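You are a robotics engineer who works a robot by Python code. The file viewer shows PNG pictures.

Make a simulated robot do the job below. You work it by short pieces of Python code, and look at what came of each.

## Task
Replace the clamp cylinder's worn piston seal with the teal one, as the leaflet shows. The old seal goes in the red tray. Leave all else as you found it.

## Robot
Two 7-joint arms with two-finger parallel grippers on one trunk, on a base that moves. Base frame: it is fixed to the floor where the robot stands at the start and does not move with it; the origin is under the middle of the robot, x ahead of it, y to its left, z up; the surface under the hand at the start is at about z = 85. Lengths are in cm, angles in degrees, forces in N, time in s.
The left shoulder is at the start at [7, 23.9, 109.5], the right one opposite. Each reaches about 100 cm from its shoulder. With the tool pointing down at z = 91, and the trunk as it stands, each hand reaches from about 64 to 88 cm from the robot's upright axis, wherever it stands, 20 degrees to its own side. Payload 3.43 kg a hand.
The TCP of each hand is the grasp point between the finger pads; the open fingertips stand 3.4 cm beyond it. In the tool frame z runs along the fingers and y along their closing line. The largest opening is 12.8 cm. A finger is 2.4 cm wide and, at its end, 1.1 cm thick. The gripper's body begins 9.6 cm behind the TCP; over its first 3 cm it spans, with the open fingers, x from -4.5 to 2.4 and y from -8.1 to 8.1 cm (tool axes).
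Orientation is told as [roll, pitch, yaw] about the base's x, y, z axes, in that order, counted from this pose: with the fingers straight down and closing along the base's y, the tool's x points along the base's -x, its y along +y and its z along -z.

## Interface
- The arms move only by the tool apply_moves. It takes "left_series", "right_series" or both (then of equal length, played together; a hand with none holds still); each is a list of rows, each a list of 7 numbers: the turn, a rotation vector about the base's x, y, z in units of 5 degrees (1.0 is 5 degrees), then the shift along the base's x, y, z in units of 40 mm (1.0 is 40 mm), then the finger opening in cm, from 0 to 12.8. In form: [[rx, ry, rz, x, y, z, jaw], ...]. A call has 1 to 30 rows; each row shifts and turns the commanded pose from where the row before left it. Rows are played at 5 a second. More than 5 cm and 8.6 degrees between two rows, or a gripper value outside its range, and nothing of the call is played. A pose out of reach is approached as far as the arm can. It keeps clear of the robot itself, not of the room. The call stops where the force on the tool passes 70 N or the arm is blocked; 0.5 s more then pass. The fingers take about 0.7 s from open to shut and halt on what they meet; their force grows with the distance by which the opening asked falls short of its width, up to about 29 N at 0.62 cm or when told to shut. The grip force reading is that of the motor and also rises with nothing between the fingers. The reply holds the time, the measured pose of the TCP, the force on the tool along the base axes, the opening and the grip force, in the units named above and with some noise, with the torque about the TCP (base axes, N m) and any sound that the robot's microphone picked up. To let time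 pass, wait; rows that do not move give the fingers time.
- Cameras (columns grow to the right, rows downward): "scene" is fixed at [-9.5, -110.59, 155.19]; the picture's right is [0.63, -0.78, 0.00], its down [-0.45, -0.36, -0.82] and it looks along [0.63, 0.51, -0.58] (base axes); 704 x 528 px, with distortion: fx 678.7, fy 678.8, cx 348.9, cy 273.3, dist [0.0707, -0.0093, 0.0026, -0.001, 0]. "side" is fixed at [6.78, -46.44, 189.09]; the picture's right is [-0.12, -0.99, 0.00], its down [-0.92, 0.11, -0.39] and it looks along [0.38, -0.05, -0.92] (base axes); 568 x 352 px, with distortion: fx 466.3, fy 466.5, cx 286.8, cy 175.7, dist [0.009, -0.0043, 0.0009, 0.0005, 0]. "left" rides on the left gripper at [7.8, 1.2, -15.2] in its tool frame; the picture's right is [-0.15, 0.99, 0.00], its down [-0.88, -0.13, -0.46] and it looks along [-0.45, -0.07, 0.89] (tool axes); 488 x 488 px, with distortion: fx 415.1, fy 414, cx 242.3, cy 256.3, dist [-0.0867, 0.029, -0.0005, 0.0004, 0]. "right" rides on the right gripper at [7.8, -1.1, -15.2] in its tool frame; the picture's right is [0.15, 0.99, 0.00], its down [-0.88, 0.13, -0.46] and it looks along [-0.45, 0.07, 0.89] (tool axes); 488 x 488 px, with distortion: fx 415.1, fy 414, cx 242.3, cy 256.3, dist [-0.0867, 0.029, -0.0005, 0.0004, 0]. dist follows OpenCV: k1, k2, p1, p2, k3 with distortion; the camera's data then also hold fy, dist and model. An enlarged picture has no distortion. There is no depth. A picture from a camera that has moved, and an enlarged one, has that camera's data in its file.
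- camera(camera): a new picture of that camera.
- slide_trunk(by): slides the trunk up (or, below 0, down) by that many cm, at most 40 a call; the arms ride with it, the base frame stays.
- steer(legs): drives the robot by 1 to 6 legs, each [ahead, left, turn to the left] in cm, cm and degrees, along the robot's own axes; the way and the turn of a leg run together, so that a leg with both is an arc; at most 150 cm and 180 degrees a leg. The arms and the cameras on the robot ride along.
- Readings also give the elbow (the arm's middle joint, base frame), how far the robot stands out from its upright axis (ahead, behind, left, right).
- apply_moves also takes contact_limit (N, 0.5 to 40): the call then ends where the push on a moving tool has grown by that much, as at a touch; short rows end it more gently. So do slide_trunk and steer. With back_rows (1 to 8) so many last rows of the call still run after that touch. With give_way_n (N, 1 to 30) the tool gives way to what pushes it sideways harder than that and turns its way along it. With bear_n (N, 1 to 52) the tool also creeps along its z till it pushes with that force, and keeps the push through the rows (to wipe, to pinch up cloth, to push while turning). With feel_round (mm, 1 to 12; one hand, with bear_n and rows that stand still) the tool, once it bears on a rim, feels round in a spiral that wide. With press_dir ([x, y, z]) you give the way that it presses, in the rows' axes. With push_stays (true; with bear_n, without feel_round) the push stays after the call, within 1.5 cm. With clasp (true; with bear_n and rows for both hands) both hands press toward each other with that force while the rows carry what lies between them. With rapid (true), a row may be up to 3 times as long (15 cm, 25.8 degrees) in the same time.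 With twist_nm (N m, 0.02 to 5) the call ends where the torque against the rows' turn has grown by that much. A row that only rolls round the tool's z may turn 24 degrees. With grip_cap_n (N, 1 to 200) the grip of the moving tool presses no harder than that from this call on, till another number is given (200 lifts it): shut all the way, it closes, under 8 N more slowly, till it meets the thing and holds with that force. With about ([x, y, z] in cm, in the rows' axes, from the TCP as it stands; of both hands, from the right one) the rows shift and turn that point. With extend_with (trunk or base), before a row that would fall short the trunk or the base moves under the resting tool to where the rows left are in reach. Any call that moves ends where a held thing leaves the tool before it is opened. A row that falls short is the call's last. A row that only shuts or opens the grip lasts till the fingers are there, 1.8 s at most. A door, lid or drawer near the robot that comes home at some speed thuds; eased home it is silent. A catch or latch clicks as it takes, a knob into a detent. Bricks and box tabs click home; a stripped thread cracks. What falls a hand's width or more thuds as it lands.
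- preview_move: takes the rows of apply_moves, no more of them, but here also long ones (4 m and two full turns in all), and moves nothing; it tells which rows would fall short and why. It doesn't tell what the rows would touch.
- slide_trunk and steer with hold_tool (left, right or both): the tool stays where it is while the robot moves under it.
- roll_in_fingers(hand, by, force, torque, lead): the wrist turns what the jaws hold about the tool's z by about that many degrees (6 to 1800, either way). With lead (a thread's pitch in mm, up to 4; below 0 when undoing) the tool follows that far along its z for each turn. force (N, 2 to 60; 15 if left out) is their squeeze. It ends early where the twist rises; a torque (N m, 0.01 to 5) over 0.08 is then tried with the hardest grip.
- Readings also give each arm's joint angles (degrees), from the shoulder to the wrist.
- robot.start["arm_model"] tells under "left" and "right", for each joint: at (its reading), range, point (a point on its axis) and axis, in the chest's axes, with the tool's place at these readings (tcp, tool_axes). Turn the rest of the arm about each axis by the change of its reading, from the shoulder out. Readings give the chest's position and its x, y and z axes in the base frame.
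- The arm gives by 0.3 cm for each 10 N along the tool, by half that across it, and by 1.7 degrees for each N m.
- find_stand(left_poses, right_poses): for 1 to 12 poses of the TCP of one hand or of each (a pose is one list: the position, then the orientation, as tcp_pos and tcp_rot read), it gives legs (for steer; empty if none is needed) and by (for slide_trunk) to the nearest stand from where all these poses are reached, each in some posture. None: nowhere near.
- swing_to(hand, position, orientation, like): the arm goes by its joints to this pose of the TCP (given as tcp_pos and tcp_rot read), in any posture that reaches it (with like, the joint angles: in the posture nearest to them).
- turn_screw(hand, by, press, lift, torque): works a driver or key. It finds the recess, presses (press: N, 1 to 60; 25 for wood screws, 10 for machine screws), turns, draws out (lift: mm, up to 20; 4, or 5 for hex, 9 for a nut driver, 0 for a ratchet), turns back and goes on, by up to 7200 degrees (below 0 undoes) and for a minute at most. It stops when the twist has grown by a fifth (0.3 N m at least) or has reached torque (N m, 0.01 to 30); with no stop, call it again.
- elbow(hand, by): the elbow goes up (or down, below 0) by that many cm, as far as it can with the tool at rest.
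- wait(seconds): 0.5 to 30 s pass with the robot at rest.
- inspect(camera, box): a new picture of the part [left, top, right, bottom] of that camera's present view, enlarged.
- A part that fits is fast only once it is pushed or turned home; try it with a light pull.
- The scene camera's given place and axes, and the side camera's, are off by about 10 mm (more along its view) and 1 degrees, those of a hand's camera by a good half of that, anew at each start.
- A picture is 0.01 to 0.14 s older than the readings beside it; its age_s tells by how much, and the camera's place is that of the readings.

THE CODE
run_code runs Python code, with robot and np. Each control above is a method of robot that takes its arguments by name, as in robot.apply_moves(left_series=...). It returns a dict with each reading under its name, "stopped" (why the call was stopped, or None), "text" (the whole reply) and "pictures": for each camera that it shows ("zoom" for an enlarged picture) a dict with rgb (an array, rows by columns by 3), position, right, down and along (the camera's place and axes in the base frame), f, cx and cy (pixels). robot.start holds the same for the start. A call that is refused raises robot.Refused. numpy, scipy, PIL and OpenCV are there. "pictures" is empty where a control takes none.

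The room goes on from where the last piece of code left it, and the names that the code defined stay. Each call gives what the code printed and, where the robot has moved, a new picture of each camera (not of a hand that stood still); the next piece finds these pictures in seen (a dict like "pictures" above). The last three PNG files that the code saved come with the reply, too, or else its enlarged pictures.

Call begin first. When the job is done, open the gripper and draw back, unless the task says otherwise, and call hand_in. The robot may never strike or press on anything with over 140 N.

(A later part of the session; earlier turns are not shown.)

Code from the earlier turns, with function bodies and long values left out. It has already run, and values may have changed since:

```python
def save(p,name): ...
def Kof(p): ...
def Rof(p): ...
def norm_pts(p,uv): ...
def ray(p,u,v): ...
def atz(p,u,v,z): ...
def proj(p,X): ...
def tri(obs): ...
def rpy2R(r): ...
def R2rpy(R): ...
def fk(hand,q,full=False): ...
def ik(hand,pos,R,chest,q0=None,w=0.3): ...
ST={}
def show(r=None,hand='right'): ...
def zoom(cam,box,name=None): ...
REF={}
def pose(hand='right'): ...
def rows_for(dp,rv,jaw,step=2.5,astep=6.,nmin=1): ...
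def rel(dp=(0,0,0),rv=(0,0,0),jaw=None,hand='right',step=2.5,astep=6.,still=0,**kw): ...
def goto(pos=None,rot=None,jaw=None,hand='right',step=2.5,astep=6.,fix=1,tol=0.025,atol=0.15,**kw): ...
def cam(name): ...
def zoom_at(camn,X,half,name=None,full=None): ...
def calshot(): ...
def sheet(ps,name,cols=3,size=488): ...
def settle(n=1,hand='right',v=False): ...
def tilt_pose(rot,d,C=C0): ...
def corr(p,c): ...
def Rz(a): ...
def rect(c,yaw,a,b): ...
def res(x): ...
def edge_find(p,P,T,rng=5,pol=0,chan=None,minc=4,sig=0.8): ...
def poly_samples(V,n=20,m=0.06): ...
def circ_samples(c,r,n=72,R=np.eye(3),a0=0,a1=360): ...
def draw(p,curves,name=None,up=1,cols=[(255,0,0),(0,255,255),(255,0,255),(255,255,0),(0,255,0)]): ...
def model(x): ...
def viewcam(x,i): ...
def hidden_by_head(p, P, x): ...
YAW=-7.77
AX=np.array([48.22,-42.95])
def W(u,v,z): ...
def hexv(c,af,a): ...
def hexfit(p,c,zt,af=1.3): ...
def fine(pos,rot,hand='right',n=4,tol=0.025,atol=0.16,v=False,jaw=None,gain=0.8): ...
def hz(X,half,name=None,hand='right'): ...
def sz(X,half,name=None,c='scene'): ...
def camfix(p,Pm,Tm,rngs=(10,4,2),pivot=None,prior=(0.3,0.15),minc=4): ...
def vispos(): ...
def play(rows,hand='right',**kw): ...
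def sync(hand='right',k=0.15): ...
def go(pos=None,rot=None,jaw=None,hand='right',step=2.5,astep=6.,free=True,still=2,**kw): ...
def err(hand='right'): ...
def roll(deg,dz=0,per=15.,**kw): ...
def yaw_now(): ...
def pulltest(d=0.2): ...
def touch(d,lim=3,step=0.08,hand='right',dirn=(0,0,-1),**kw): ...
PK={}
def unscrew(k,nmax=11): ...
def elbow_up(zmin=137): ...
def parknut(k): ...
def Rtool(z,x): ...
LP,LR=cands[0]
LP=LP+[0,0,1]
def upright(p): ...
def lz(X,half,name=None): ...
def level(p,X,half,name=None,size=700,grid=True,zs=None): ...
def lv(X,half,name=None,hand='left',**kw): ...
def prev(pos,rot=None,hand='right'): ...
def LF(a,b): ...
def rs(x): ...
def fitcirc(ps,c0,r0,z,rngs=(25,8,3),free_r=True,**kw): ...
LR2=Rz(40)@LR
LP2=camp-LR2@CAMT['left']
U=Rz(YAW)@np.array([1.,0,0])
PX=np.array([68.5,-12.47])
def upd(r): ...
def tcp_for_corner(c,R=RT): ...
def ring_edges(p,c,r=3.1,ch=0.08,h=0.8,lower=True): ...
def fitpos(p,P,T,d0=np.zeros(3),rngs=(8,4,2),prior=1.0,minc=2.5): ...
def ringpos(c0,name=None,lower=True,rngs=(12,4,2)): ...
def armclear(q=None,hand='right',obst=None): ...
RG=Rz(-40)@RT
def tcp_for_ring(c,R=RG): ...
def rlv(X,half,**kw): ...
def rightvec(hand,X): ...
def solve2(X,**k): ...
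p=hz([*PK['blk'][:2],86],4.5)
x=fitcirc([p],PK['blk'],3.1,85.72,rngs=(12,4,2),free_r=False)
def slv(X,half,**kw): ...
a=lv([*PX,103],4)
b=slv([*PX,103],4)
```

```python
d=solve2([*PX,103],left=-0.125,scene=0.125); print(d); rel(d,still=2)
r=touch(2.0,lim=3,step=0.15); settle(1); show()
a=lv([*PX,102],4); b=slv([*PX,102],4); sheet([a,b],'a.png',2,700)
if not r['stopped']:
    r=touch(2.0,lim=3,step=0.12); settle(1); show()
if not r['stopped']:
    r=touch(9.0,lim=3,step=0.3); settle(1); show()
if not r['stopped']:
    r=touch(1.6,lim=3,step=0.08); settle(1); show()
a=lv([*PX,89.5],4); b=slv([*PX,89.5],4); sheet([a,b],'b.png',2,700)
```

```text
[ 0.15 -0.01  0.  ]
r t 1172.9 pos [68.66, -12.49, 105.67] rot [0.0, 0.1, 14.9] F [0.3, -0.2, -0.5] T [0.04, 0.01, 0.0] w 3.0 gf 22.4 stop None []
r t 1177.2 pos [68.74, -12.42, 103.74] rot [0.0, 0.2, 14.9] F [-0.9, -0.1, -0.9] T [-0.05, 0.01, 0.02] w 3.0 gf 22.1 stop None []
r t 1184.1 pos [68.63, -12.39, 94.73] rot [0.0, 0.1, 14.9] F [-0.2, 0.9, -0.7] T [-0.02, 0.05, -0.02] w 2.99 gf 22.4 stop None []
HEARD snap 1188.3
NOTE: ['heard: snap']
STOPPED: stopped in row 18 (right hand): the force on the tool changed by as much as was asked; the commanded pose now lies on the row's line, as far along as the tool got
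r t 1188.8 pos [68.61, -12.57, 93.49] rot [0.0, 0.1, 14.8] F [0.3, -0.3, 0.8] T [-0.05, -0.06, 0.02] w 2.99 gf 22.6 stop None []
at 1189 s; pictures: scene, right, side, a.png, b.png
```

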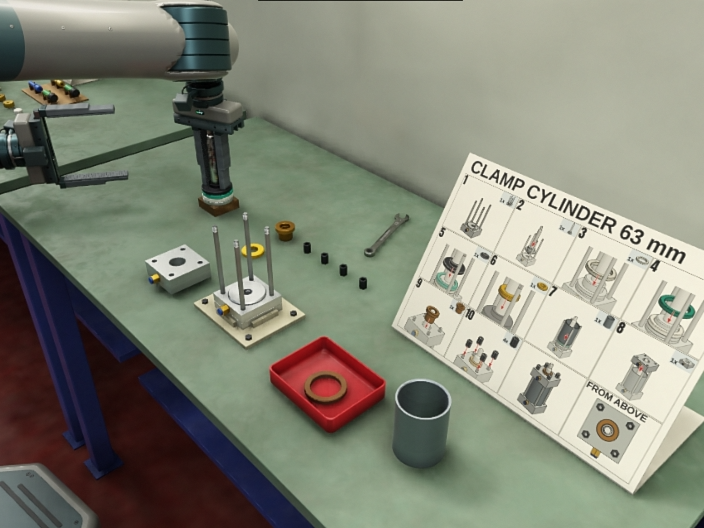

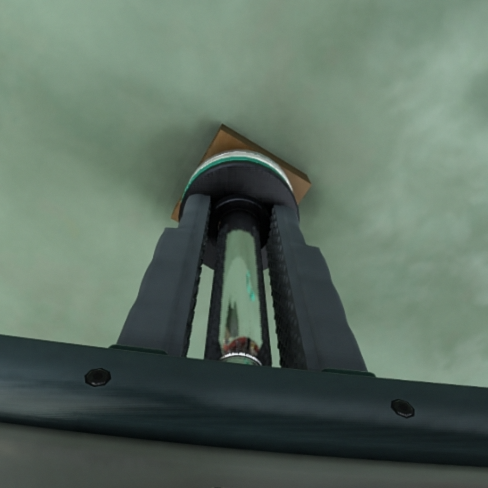

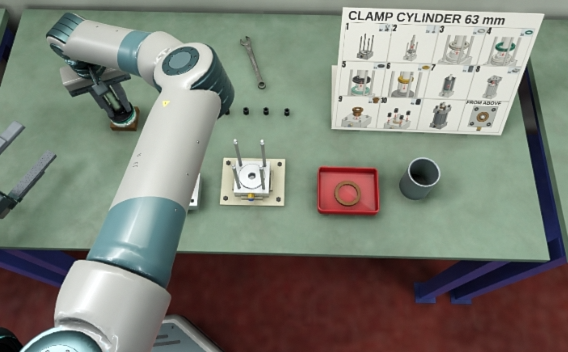

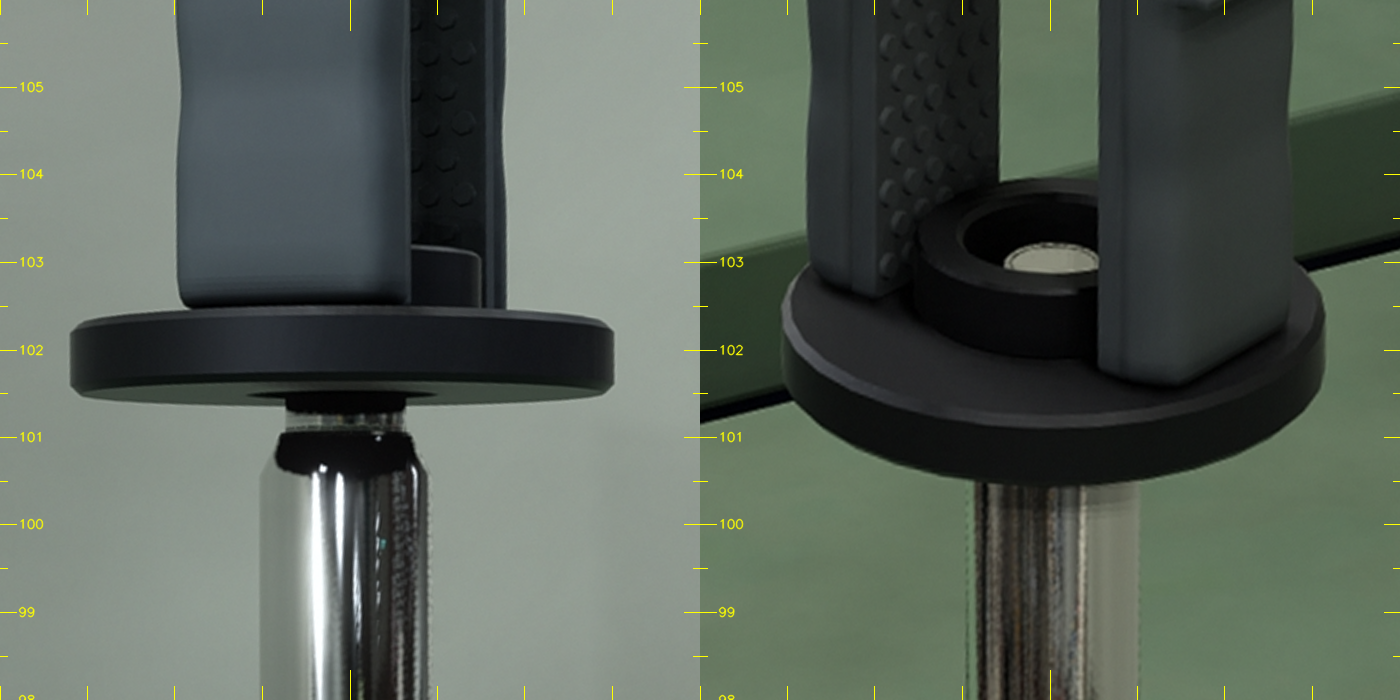

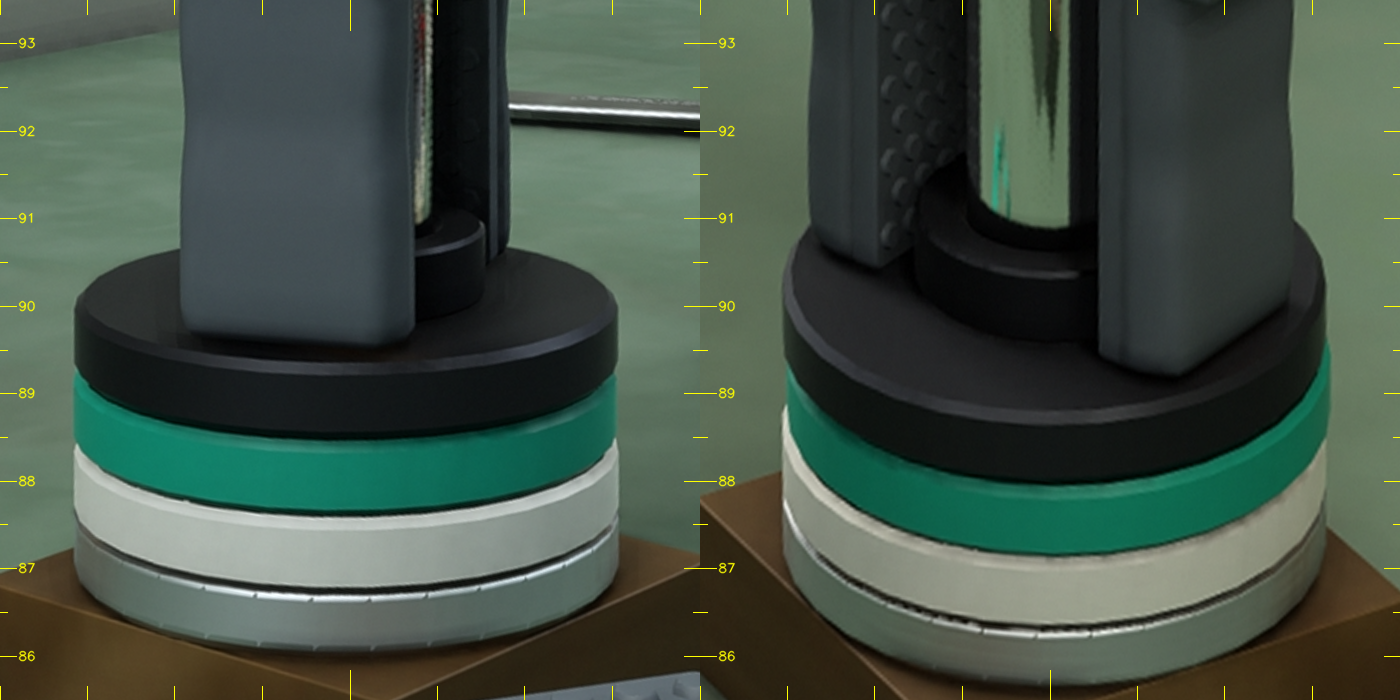

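```python
for i in range(6):
    r=rel([0,0,-0.08],still=3); print(r['right_tcp_pos'],r['right_contact_force'])
    if r['right_contact_force'][2]>9: break
for i in range(10):
    r=rel([0,0,0.1],still=3); print(r['right_tcp_pos'],r['right_contact_force'])
    if r['right_tcp_pos'][2]>93.85: break
a=lv([*PX,89.5],4)
for i in range(10):
    r=rel([0,0,-0.08],still=3); print(r['right_tcp_pos'],r['right_contact_force'])
    if r['right_contact_force'][2]>-1.2: break
rel(jaw=3.4,still=1); rel(jaw=4.0,still=1); show()
go([None,None,98.3],step=0.8); rel(jaw=3.0,still=2)
b=lv([*PX,89.5],4); sheet([a,b],'a.png',2,700)
```

```text
[68.61, -12.57, 93.49] [-1.3, -0.3, 3.0]
[68.61, -12.57, 93.49] [-2.2, 1.1, 3.4]
[68.61, -12.56, 93.49] [-0.8, -2.1, 4.3]
[68.61, -12.57, 93.49] [-1.4, -0.6, 6.8]
[68.61, -12.57, 93.49] [-2.9, -0.7, 6.5]
[68.61, -12.57, 93.49] [-2.6, -1.5, 9.4]
[68.61, -12.57, 93.49] [-1.4, -1.3, 7.4]
[68.61, -12.57, 93.49] [-1.4, -0.8, 6.8]
[68.61, -12.56, 93.5] [0.0, -1.6, 4.8]
[68.61, -12.56, 93.5] [-0.1, -2.3, 1.8]
[68.61, -12.56, 93.5] [0.8, -2.3, 0.5]
[68.58, -12.52, 93.5] [-0.2, -0.8, -2.4]
[68.63, -12.55, 93.53] [-0.9, 0.7, -4.8]
[68.69, -12.5, 93.72] [-0.3, -0.2, -4.8]
[68.51, -12.47, 93.89] [0.8, 0.0, -5.1]
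[68.67, -12.54, 93.68] [0.0, 0.6, -5.1]
[68.58, -12.48, 93.69] [-0.1, -0.3, -4.5]
[68.67, -12.61, 93.62] [0.4, 0.8, -4.0]
[68.66, -12.6, 93.61] [1.4, -1.0, -2.2]
[68.67, -12.6, 93.59] [-1.1, -0.2, 0.1]
r t 1208.6 pos [68.61, -12.63, 93.67] rot [0.2, -0.1, 14.8] F [0.1, 0.2, 0.3] T [-0.05, 0.01, -0.03] w 3.96 gf 0.1 stop None []
at 1211 s; pictures: scene, right, side, a.png
```

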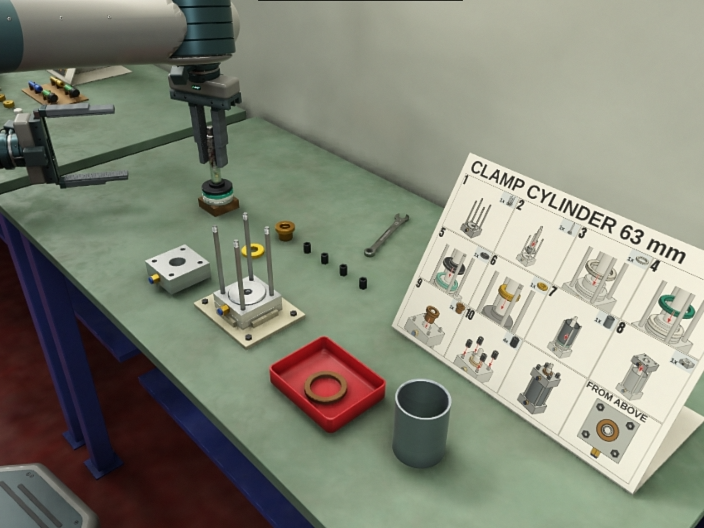

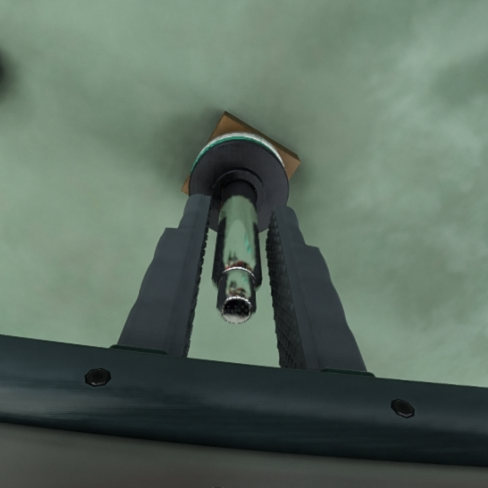

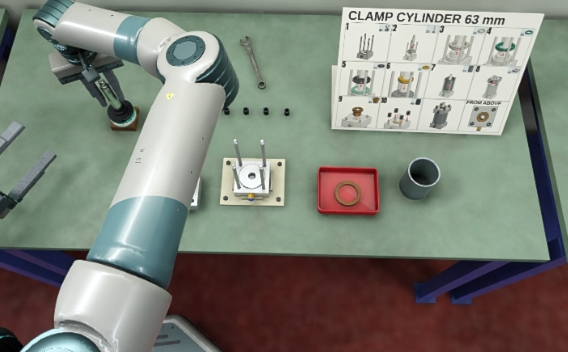

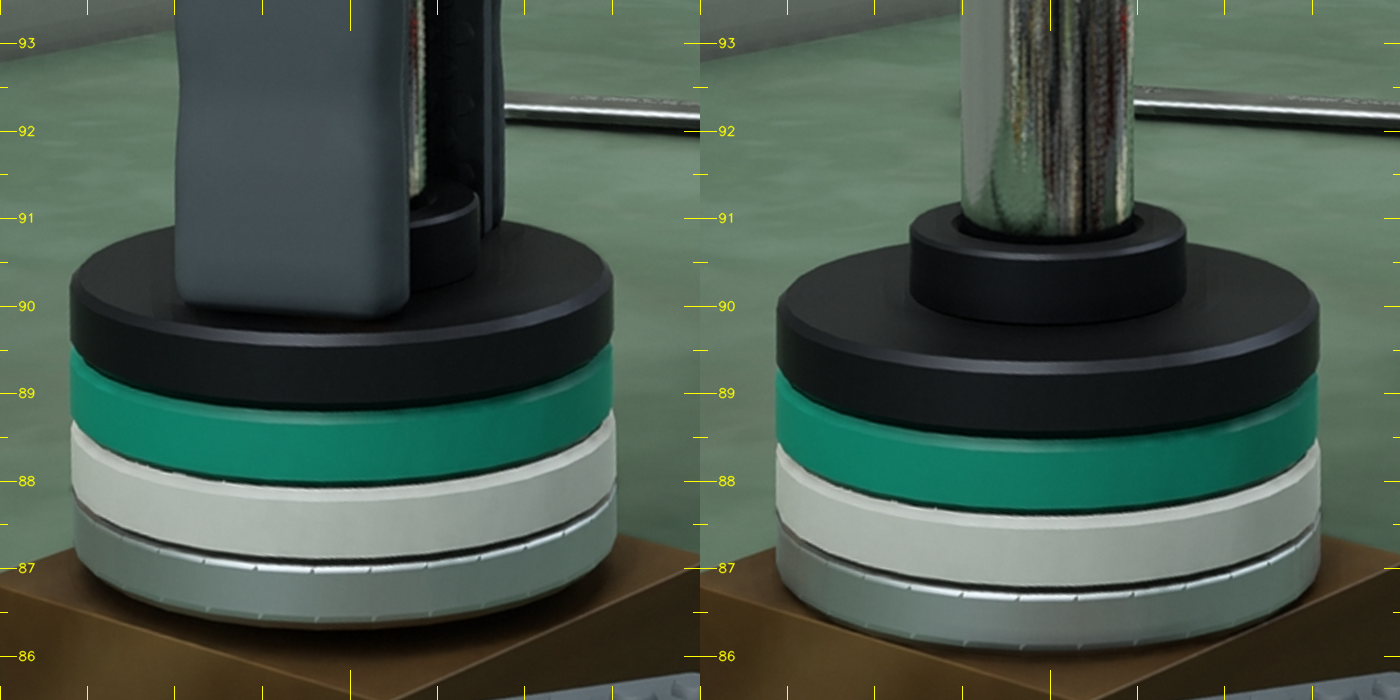

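```python
go([68.58,-12.5,98.3],[0,0,YAW],astep=4); settle(1); err()
rel(jaw=2.4,still=1); rel(jaw=0,still=6,grip_cap_n=8); rel(jaw=0,still=3,grip_cap_n=29); show()
r=touch(2.5,lim=9,step=0.2,dirn=(0,0,1)); settle(1); show()
lv([*PX,89],4.5,'b.png')
go([None,None,118]); go([*AX,118]); print(ST['right_elbow'])
go(LP2+[0,0,8],LR2,hand='left'); go(LP+[0,0,5],LR,hand='left'); 
go([*AX,115.5]); settle(1); err()
a=lv([*AX,103],4.5); b=slv([*AX,102],5.5); sheet([a,b],'a.png',2,700)
```

```text
cmd [ 68.59 -12.49  98.32] [-0.03  0.02 -7.77] err [0.02 0.1  0.09] [-0.16  0.11 -0.03]
r t 1217.2 pos [68.58, -12.43, 98.39] rot [0.0, -0.1, -7.7] F [1.4, 2.2, -0.5] T [0.04, -0.04, -0.01] w 1.97 gf 29.5 stop None []
r t 1220.7 pos [68.5, -12.44, 100.82] rot [-0.1, 0.1, -7.8] F [0.1, -0.3, -5.2] T [0.04, -0.01, 0.0] w 1.97 gf 28.6 stop None []
[21.93, -64.16, 137.93]
   cmd [ 48.22 -42.93 115.5 ] [-0.03  0.05 -7.76] err [ 0.    0.12 -0.02] [0.04 0.05 0.06]
at 1233 s; pictures: scene, right, left, side, b.png, a.png
```

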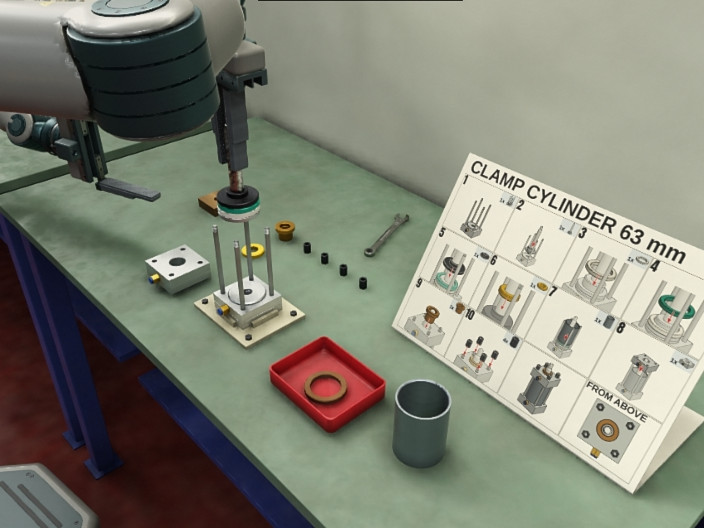

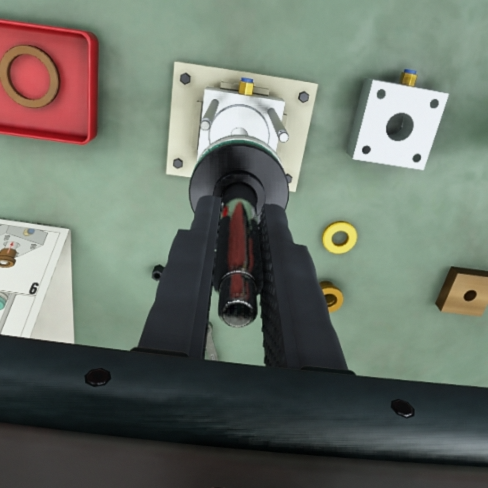

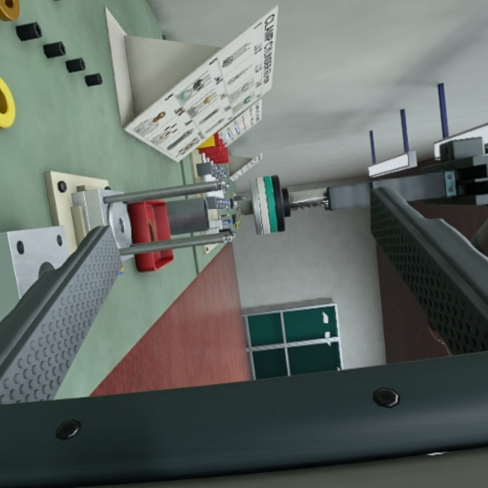

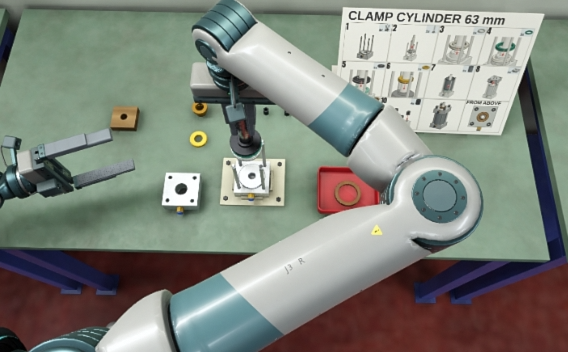

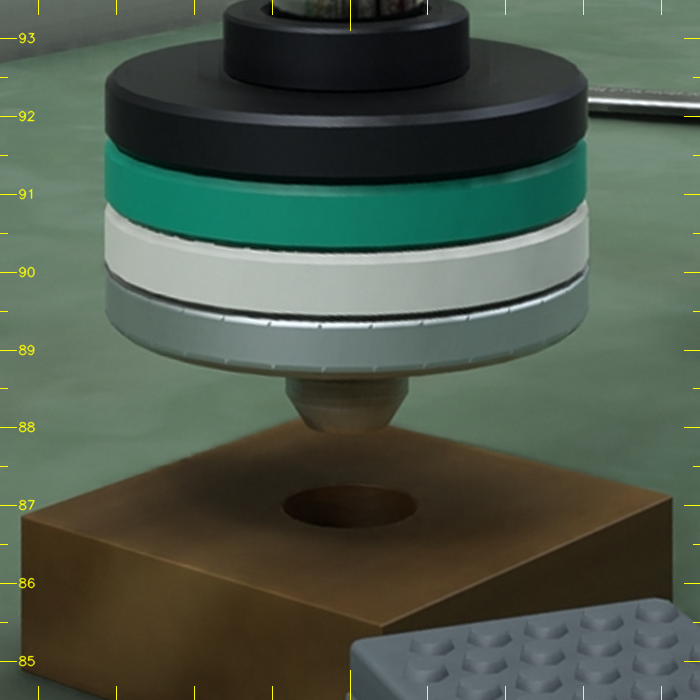

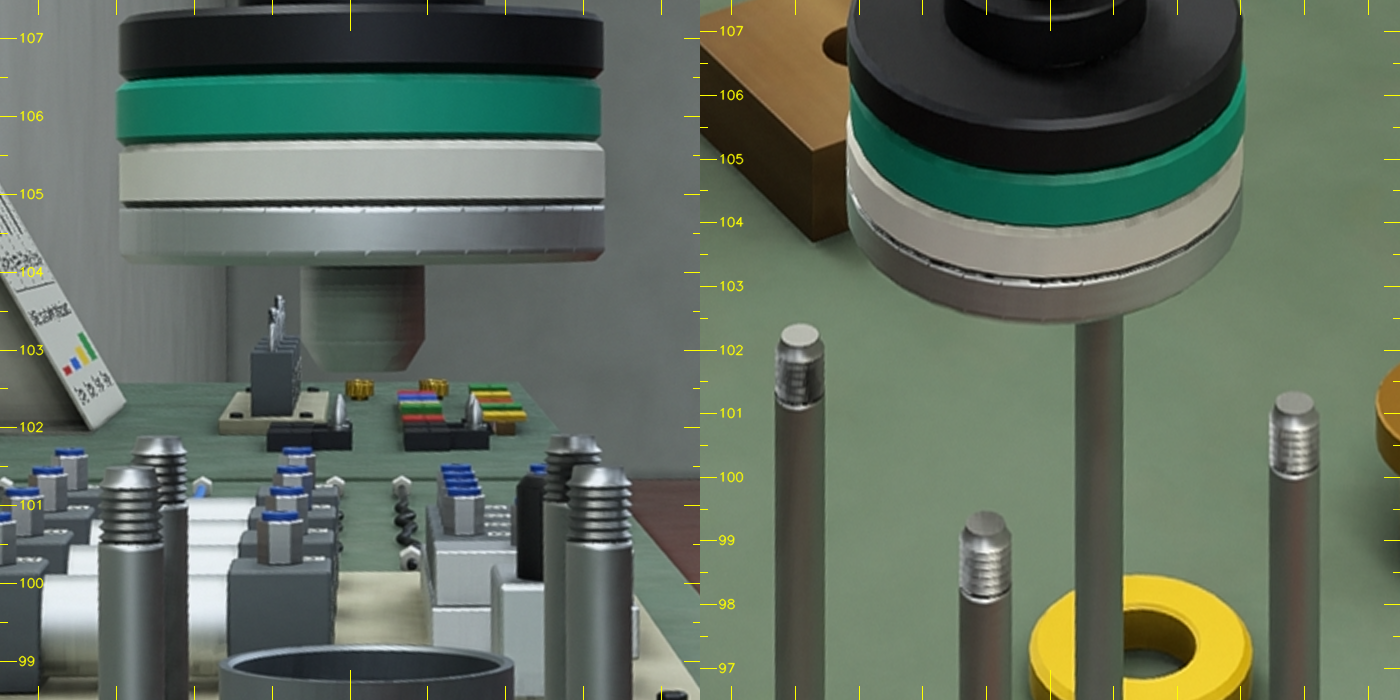

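```python
r=go([*AX,102.5],step=0.5,contact_limit=4); show(); go(LP,LR,hand='left')
a=lv([*AX,90.5],4)
if not r['stopped']:
    r=touch(2.2,lim=3.5,step=0.1); settle(1); show()
b=lv([*AX,90.5],4); sheet([a,b],'a.png',2,700)
```

```text
r t 1238.8 pos [48.15, -42.98, 102.69] rot [0.0, 0.1, -7.7] F [-0.3, -0.8, -4.9] T [0.06, 0.0, 0.02] w 1.97 gf 29.3 stop None []
STOPPED: stopped in row 22 (right hand): the force on the tool changed by as much as was asked; the commanded pose now lies on the row's line, as far along as the tool got
r t 1245.2 pos [48.11, -42.89, 100.62] rot [0.0, 0.1, -7.9] F [-0.8, -0.2, -4.9] T [-0.02, 0.04, 0.0] w 1.97 gf 28.9 stop None []
at 1245 s; pictures: scene, right, left, side, a.png
```

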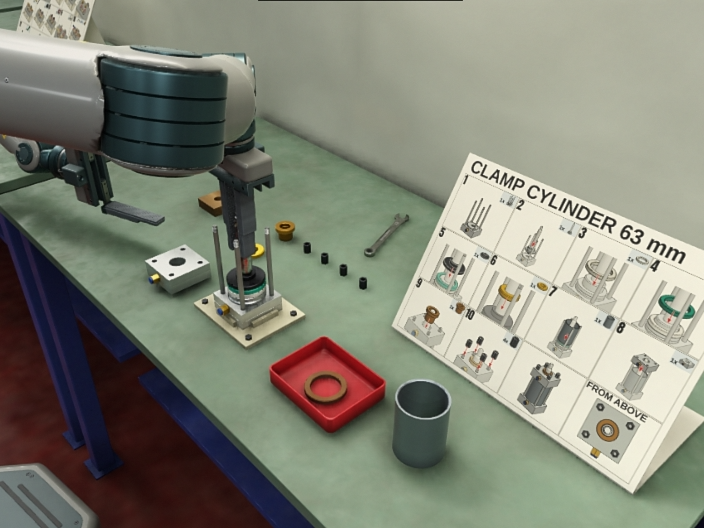

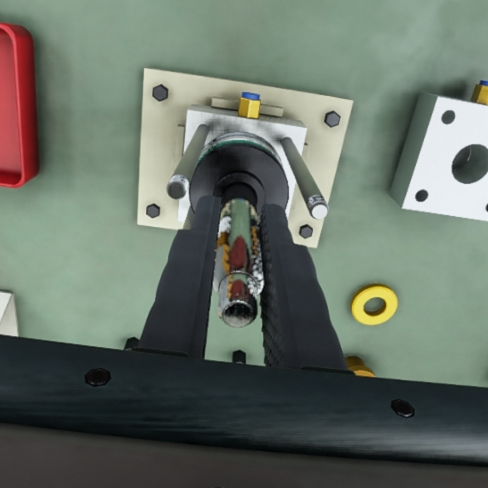

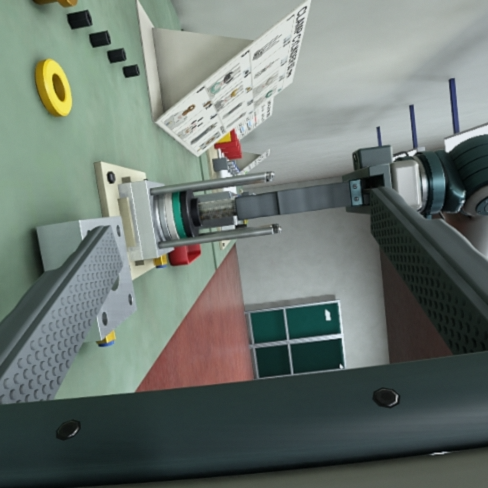

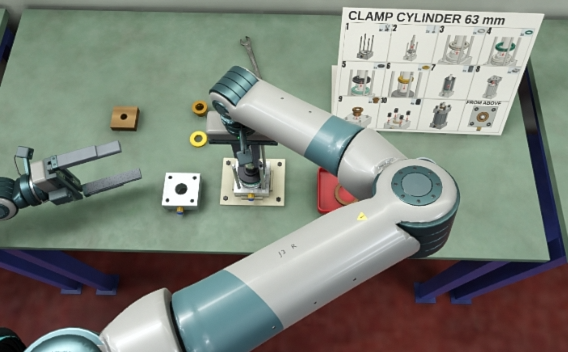

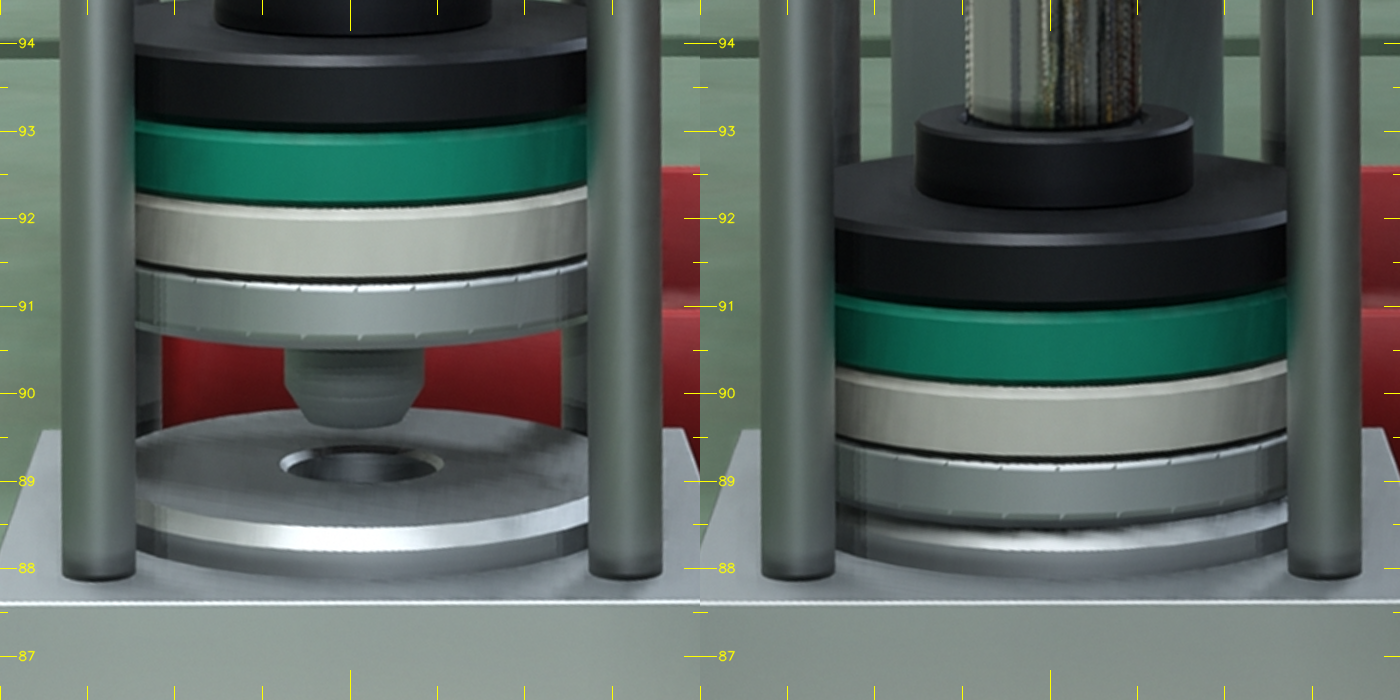

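```python
rel([0,0,0.1]); rel(-0.07*U,still=2)
for i in range(10):
    r=rel([0,0,-0.07],still=3); print(r['right_tcp_pos'],r['right_contact_force'])
    if r['right_contact_force'][2]>-1.2: break
rel(jaw=2.3,still=1); rel(jaw=3.2,still=1); show(); go([None,None,110],step=1.0); go([*AX,112.5],jaw=5.2)
a=lv([*AX,91.5],4.5); b=slv([*AX,91],4.5); sheet([a,b],'a.png',2,700)
go([*PK['yel'][:2],112.5],[0,0,YAW]); elbow_up(138); go([*PK['yel'][:2],91],contact_limit=6); settle(1); err(); print(armclear())
p=hz([*PK['yel'][:2],85.8],4)
P,T=ring_edges(p,[*PK['yel'][:2],85.8],r=2.1,ch=0.12,lower=False); d,a_,b_=fitpos(p,P,T,rngs=(12,4,2),prior=0.2); print(d,a_,b_,PK['yel'],ST['right_tcp_pos'])
draw(p,[P+d],'b.png',up=1.5);
```

```text
[48.01, -42.91, 100.65] [-0.2, 0.3, -5.4]
[48.0, -42.96, 100.7] [-1.3, 0.8, -3.2]
[47.99, -42.94, 100.69] [-0.5, -0.8, -2.7]
[47.99, -42.93, 100.69] [0.0, -1.1, 0.9]
r t 1252.2 pos [48.04, -42.88, 100.66] rot [0.0, 0.0, -7.8] F [-0.3, 0.0, -0.1] T [-0.01, 0.01, -0.03] w 3.15 gf 0.0 stop None []
   cmd [ 61.09 -30.43  91.02] [ 0.06 -0.04 -7.75] err [-0.08  0.02  0.12] [ 0.12 -0.18  0.05]
11.9
[ 0.04 -0.09 -0.38] 98 100 [ 61.1  -30.43  88.38] [61.01, -30.41, 91.14]
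at 1268 s; pictures: scene, right, side, a.png, b.png
```

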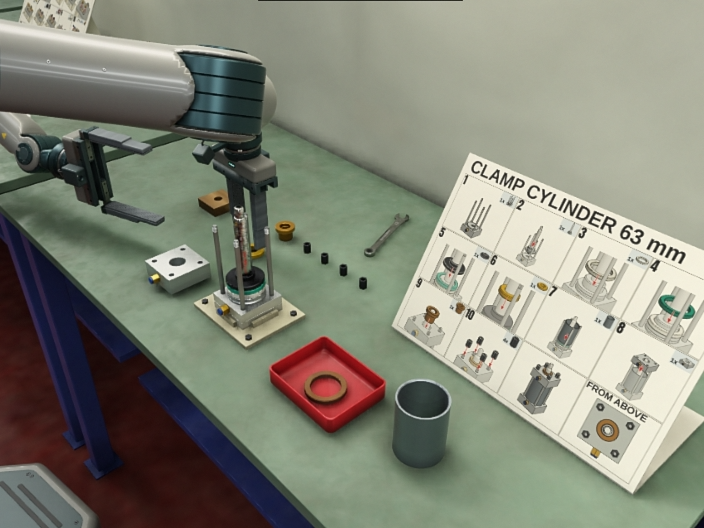

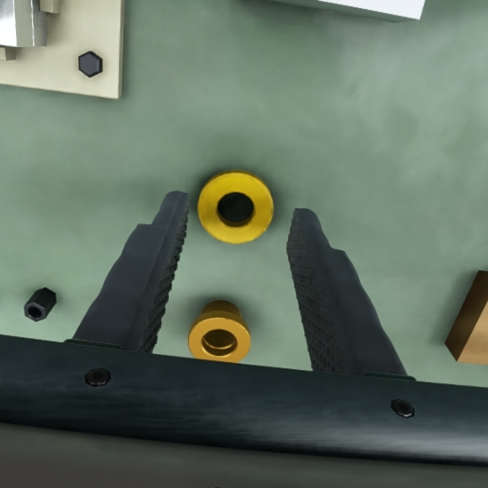

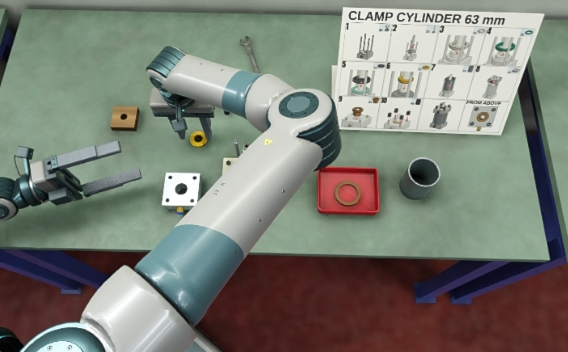

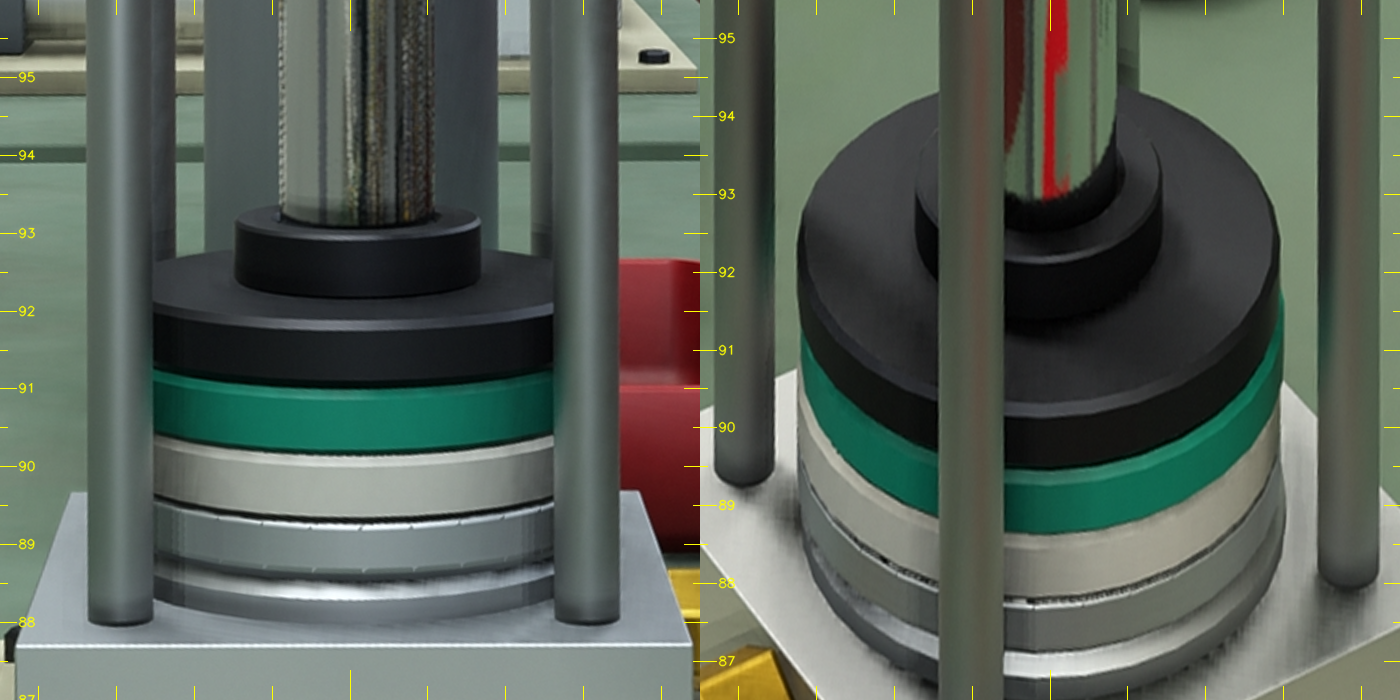

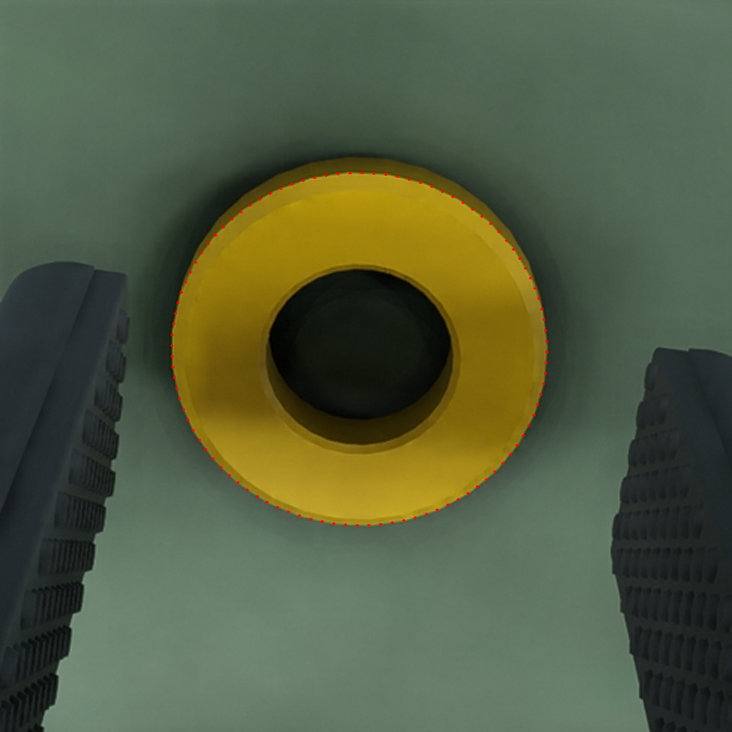

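```python
go([61.08,-30.5,89.0],step=0.5,contact_limit=4); r=touch(1.0,lim=2.5,step=0.07); settle(1); show()
rel([0,0,0.07],still=1); rel(jaw=4.5,still=1); rel(jaw=0,still=6,grip_cap_n=12); show()
r=touch(2,lim=6,step=0.3,dirn=(0,0,1)); settle(1); show()
sheet([REF['yel_in_hand'],zoom('right',[150,120,330,300])],'b.png')
go([None,None,112]); go([*AX,112]); go([*AX,109.2]); settle(1); err()
a=lv([*AX,105],4); b=slv([*AX,105],4); sheet([a,b],'a.png',2,700)
```

```text
STOPPED: stopped in row 14 (right hand): the force on the tool changed by as much as was asked; the commanded pose now lies on the row's line, as far along as the tool got
r t 1273.0 pos [61.03, -30.4, 88.45] rot [0.1, -0.1, -7.8] F [0.1, 0.9, 0.7] T [-0.03, 0.05, -0.03] w 5.18 gf 0.1 stop None []
r t 1276.0 pos [61.03, -30.41, 88.48] rot [0.3, 0.0, -7.8] F [-0.4, -0.7, 0.1] T [-0.01, -0.06, 0.0] w 4.12 gf 10.0 stop None []
r t 1278.4 pos [60.94, -30.44, 90.46] rot [0.3, 0.0, -7.8] F [0.2, -0.7, -0.4] T [0.03, -0.01, 0.03] w 4.12 gf 10.5 stop None []
   cmd [ 48.21 -42.97 109.21] [ 0.16 -0.04 -7.77] err [-0.07 -0.07  0.05] [ 0.14  0.02 -0.03]
at 1285 s; pictures: scene, right, side, b.png, a.png
```

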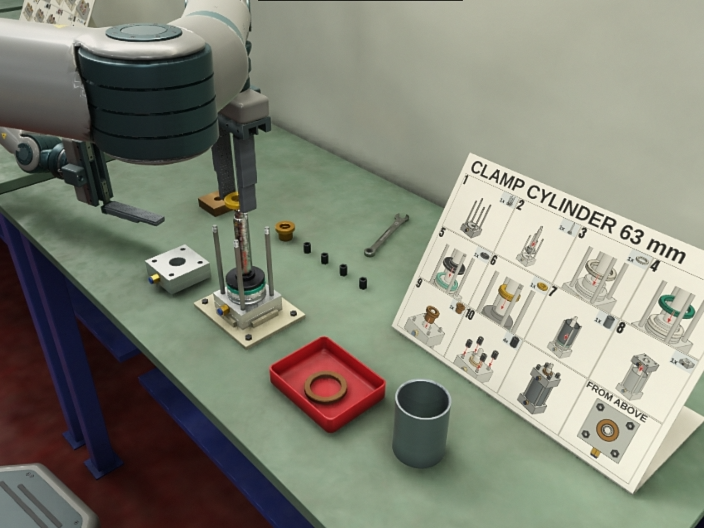

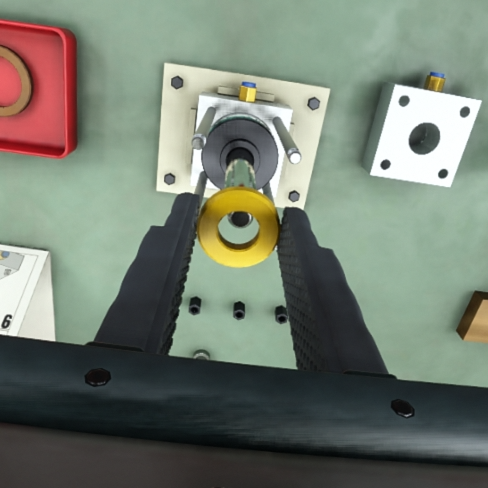

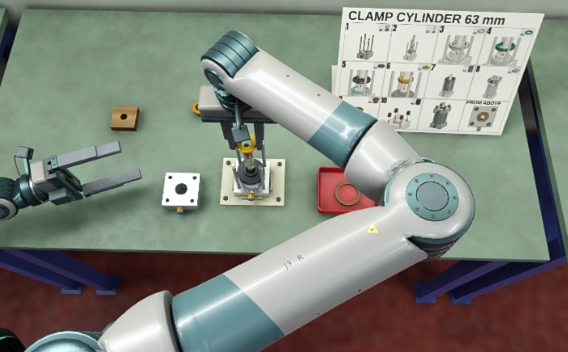

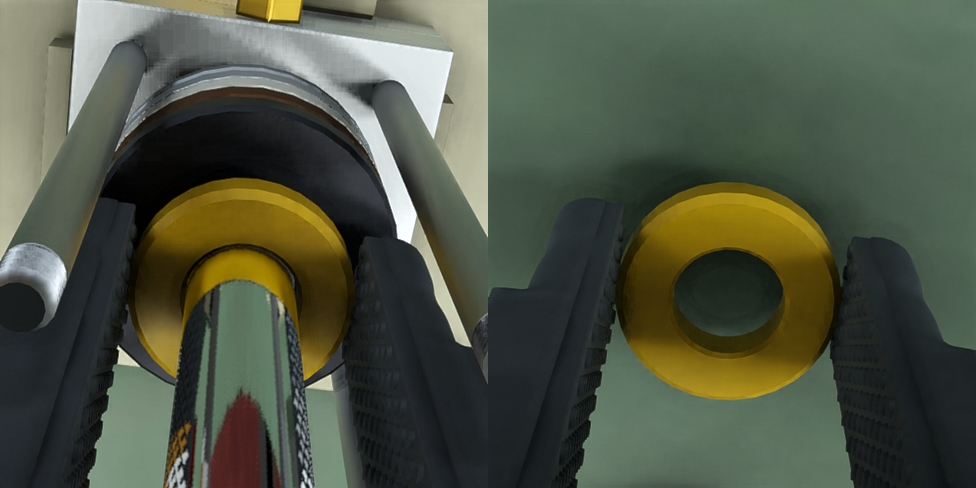

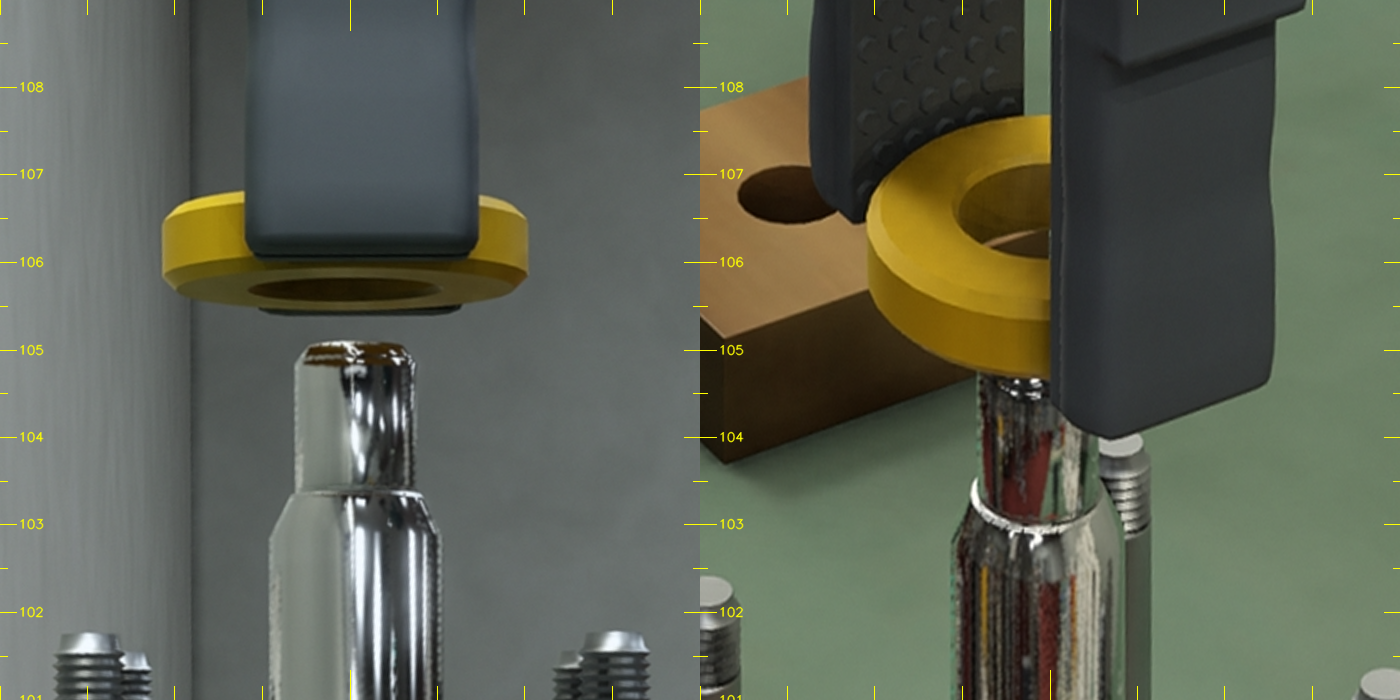

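```python
d=solve2([*AX,105],left=0.115,scene=-0.14); print(d); rel(d*0.9,still=2)
r=touch(3.8,lim=3,step=0.13); settle(1); show()
if not r['stopped']:
    r=touch(8.0,lim=3,step=0.3); settle(1); show()
if not r['stopped']:
    r=touch(1.2,lim=3,step=0.07); settle(1); show()
a=lv([*AX,92.5],4.5); b=slv([*AX,92.5],4.5); sheet([a,b],'a.png',2,700)
```

```text
[-0.1  0.1  0. ]
r t 1292.3 pos [47.95, -42.68, 105.37] rot [0.2, 0.0, -7.8] F [0.4, -1.5, 1.1] T [-0.02, -0.01, -0.01] w 4.12 gf 9.7 stop None []
r t 1298.8 pos [48.05, -42.78, 97.16] rot [0.3, 0.0, -7.8] F [0.2, -0.4, -0.8] T [0.0, -0.03, 0.03] w 4.12 gf 10.4 stop None []
STOPPED: stopped in row 12 (right hand): the force on the tool changed by as much as was asked; the commanded pose now lies on the row's line, as far along as the tool got
r t 1302.2 pos [48.13, -42.71, 96.74] rot [0.3, 0.0, -7.8] F [-1.6, -0.7, 1.9] T [0.01, 0.01, 0.0] w 4.12 gf 9.6 stop None []
at 1302 s; pictures: scene, right, side, a.png
```

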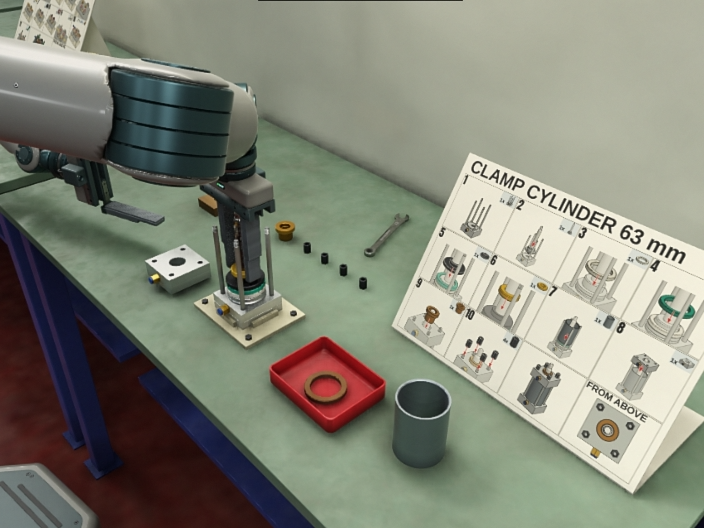

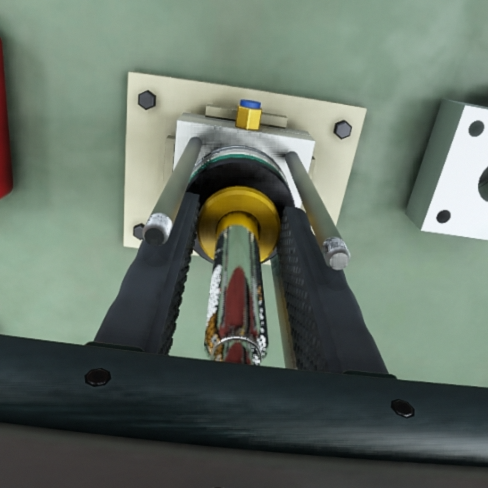

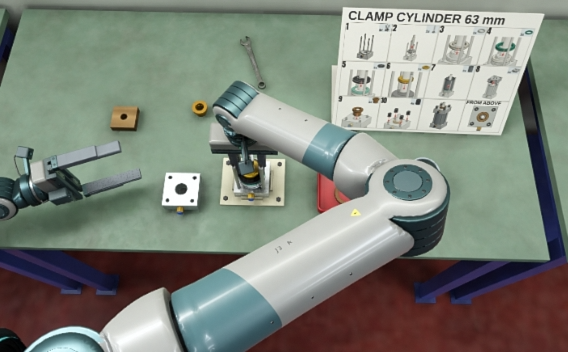

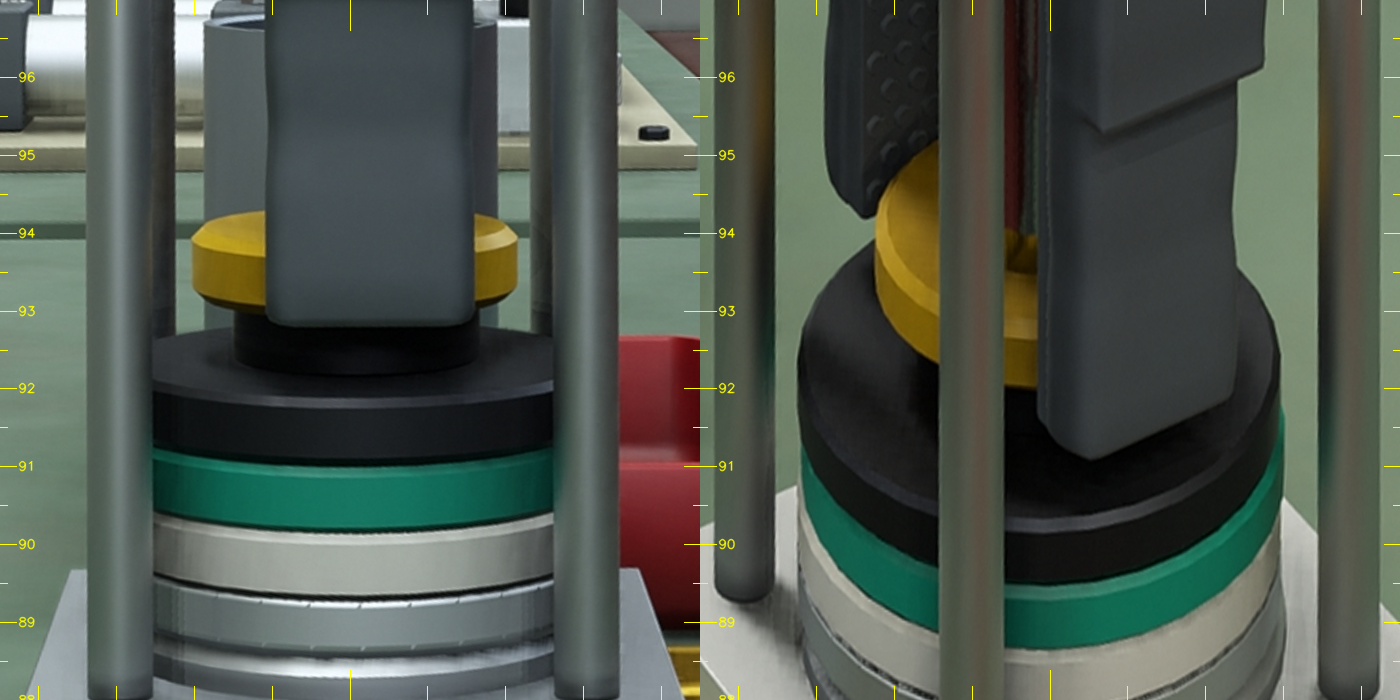

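```python
rel(jaw=4.5,still=1); rel(jaw=5.1,still=1); show(); go([*AX,99],[0,0,YAW],step=0.8); go([*AX,112.5],step=1.5)
sheet([REF['stack_lv'],lv([*AX,91.5],4.5)],'a.png',2,700)
go([*PK['tube'][:2],112.5],jaw=8.2); go([*PK['tube'][:2],100]); settle(1); err(); print(ST['right_elbow'])
p=hz([*PK['tube'][:2],94],4.6)
x=fitcirc([p],PK['tube'],3.5,93.97,rngs=(12,4,2),a0=-110,a1=110); print(x,PK['tube'],ST['right_tcp_pos'])
draw(p,[circ_samples([*x[:2],93.97],x[2])[0]],'b.png',up=1.5);
```

```text
r t 1304.4 pos [48.12, -42.71, 96.71] rot [0.3, 0.0, -7.8] F [0.0, 0.0, -0.5] T [0.03, -0.04, 0.01] w 5.1 gf 0.1 stop None []
   cmd [ 42.95 -81.02  99.99] [ 0.06 -0.04 -7.79] err [-0.08  0.06 -0.1 ] [-0.16 -0.04 -0.11]
[13.09, -66.41, 133.15]
[ 42.88 -81.05   3.47] [ 42.97 -81.03  93.53] [42.87, -80.96, 99.89]
at 1317 s; pictures: scene, right, side, a.png, b.png
```

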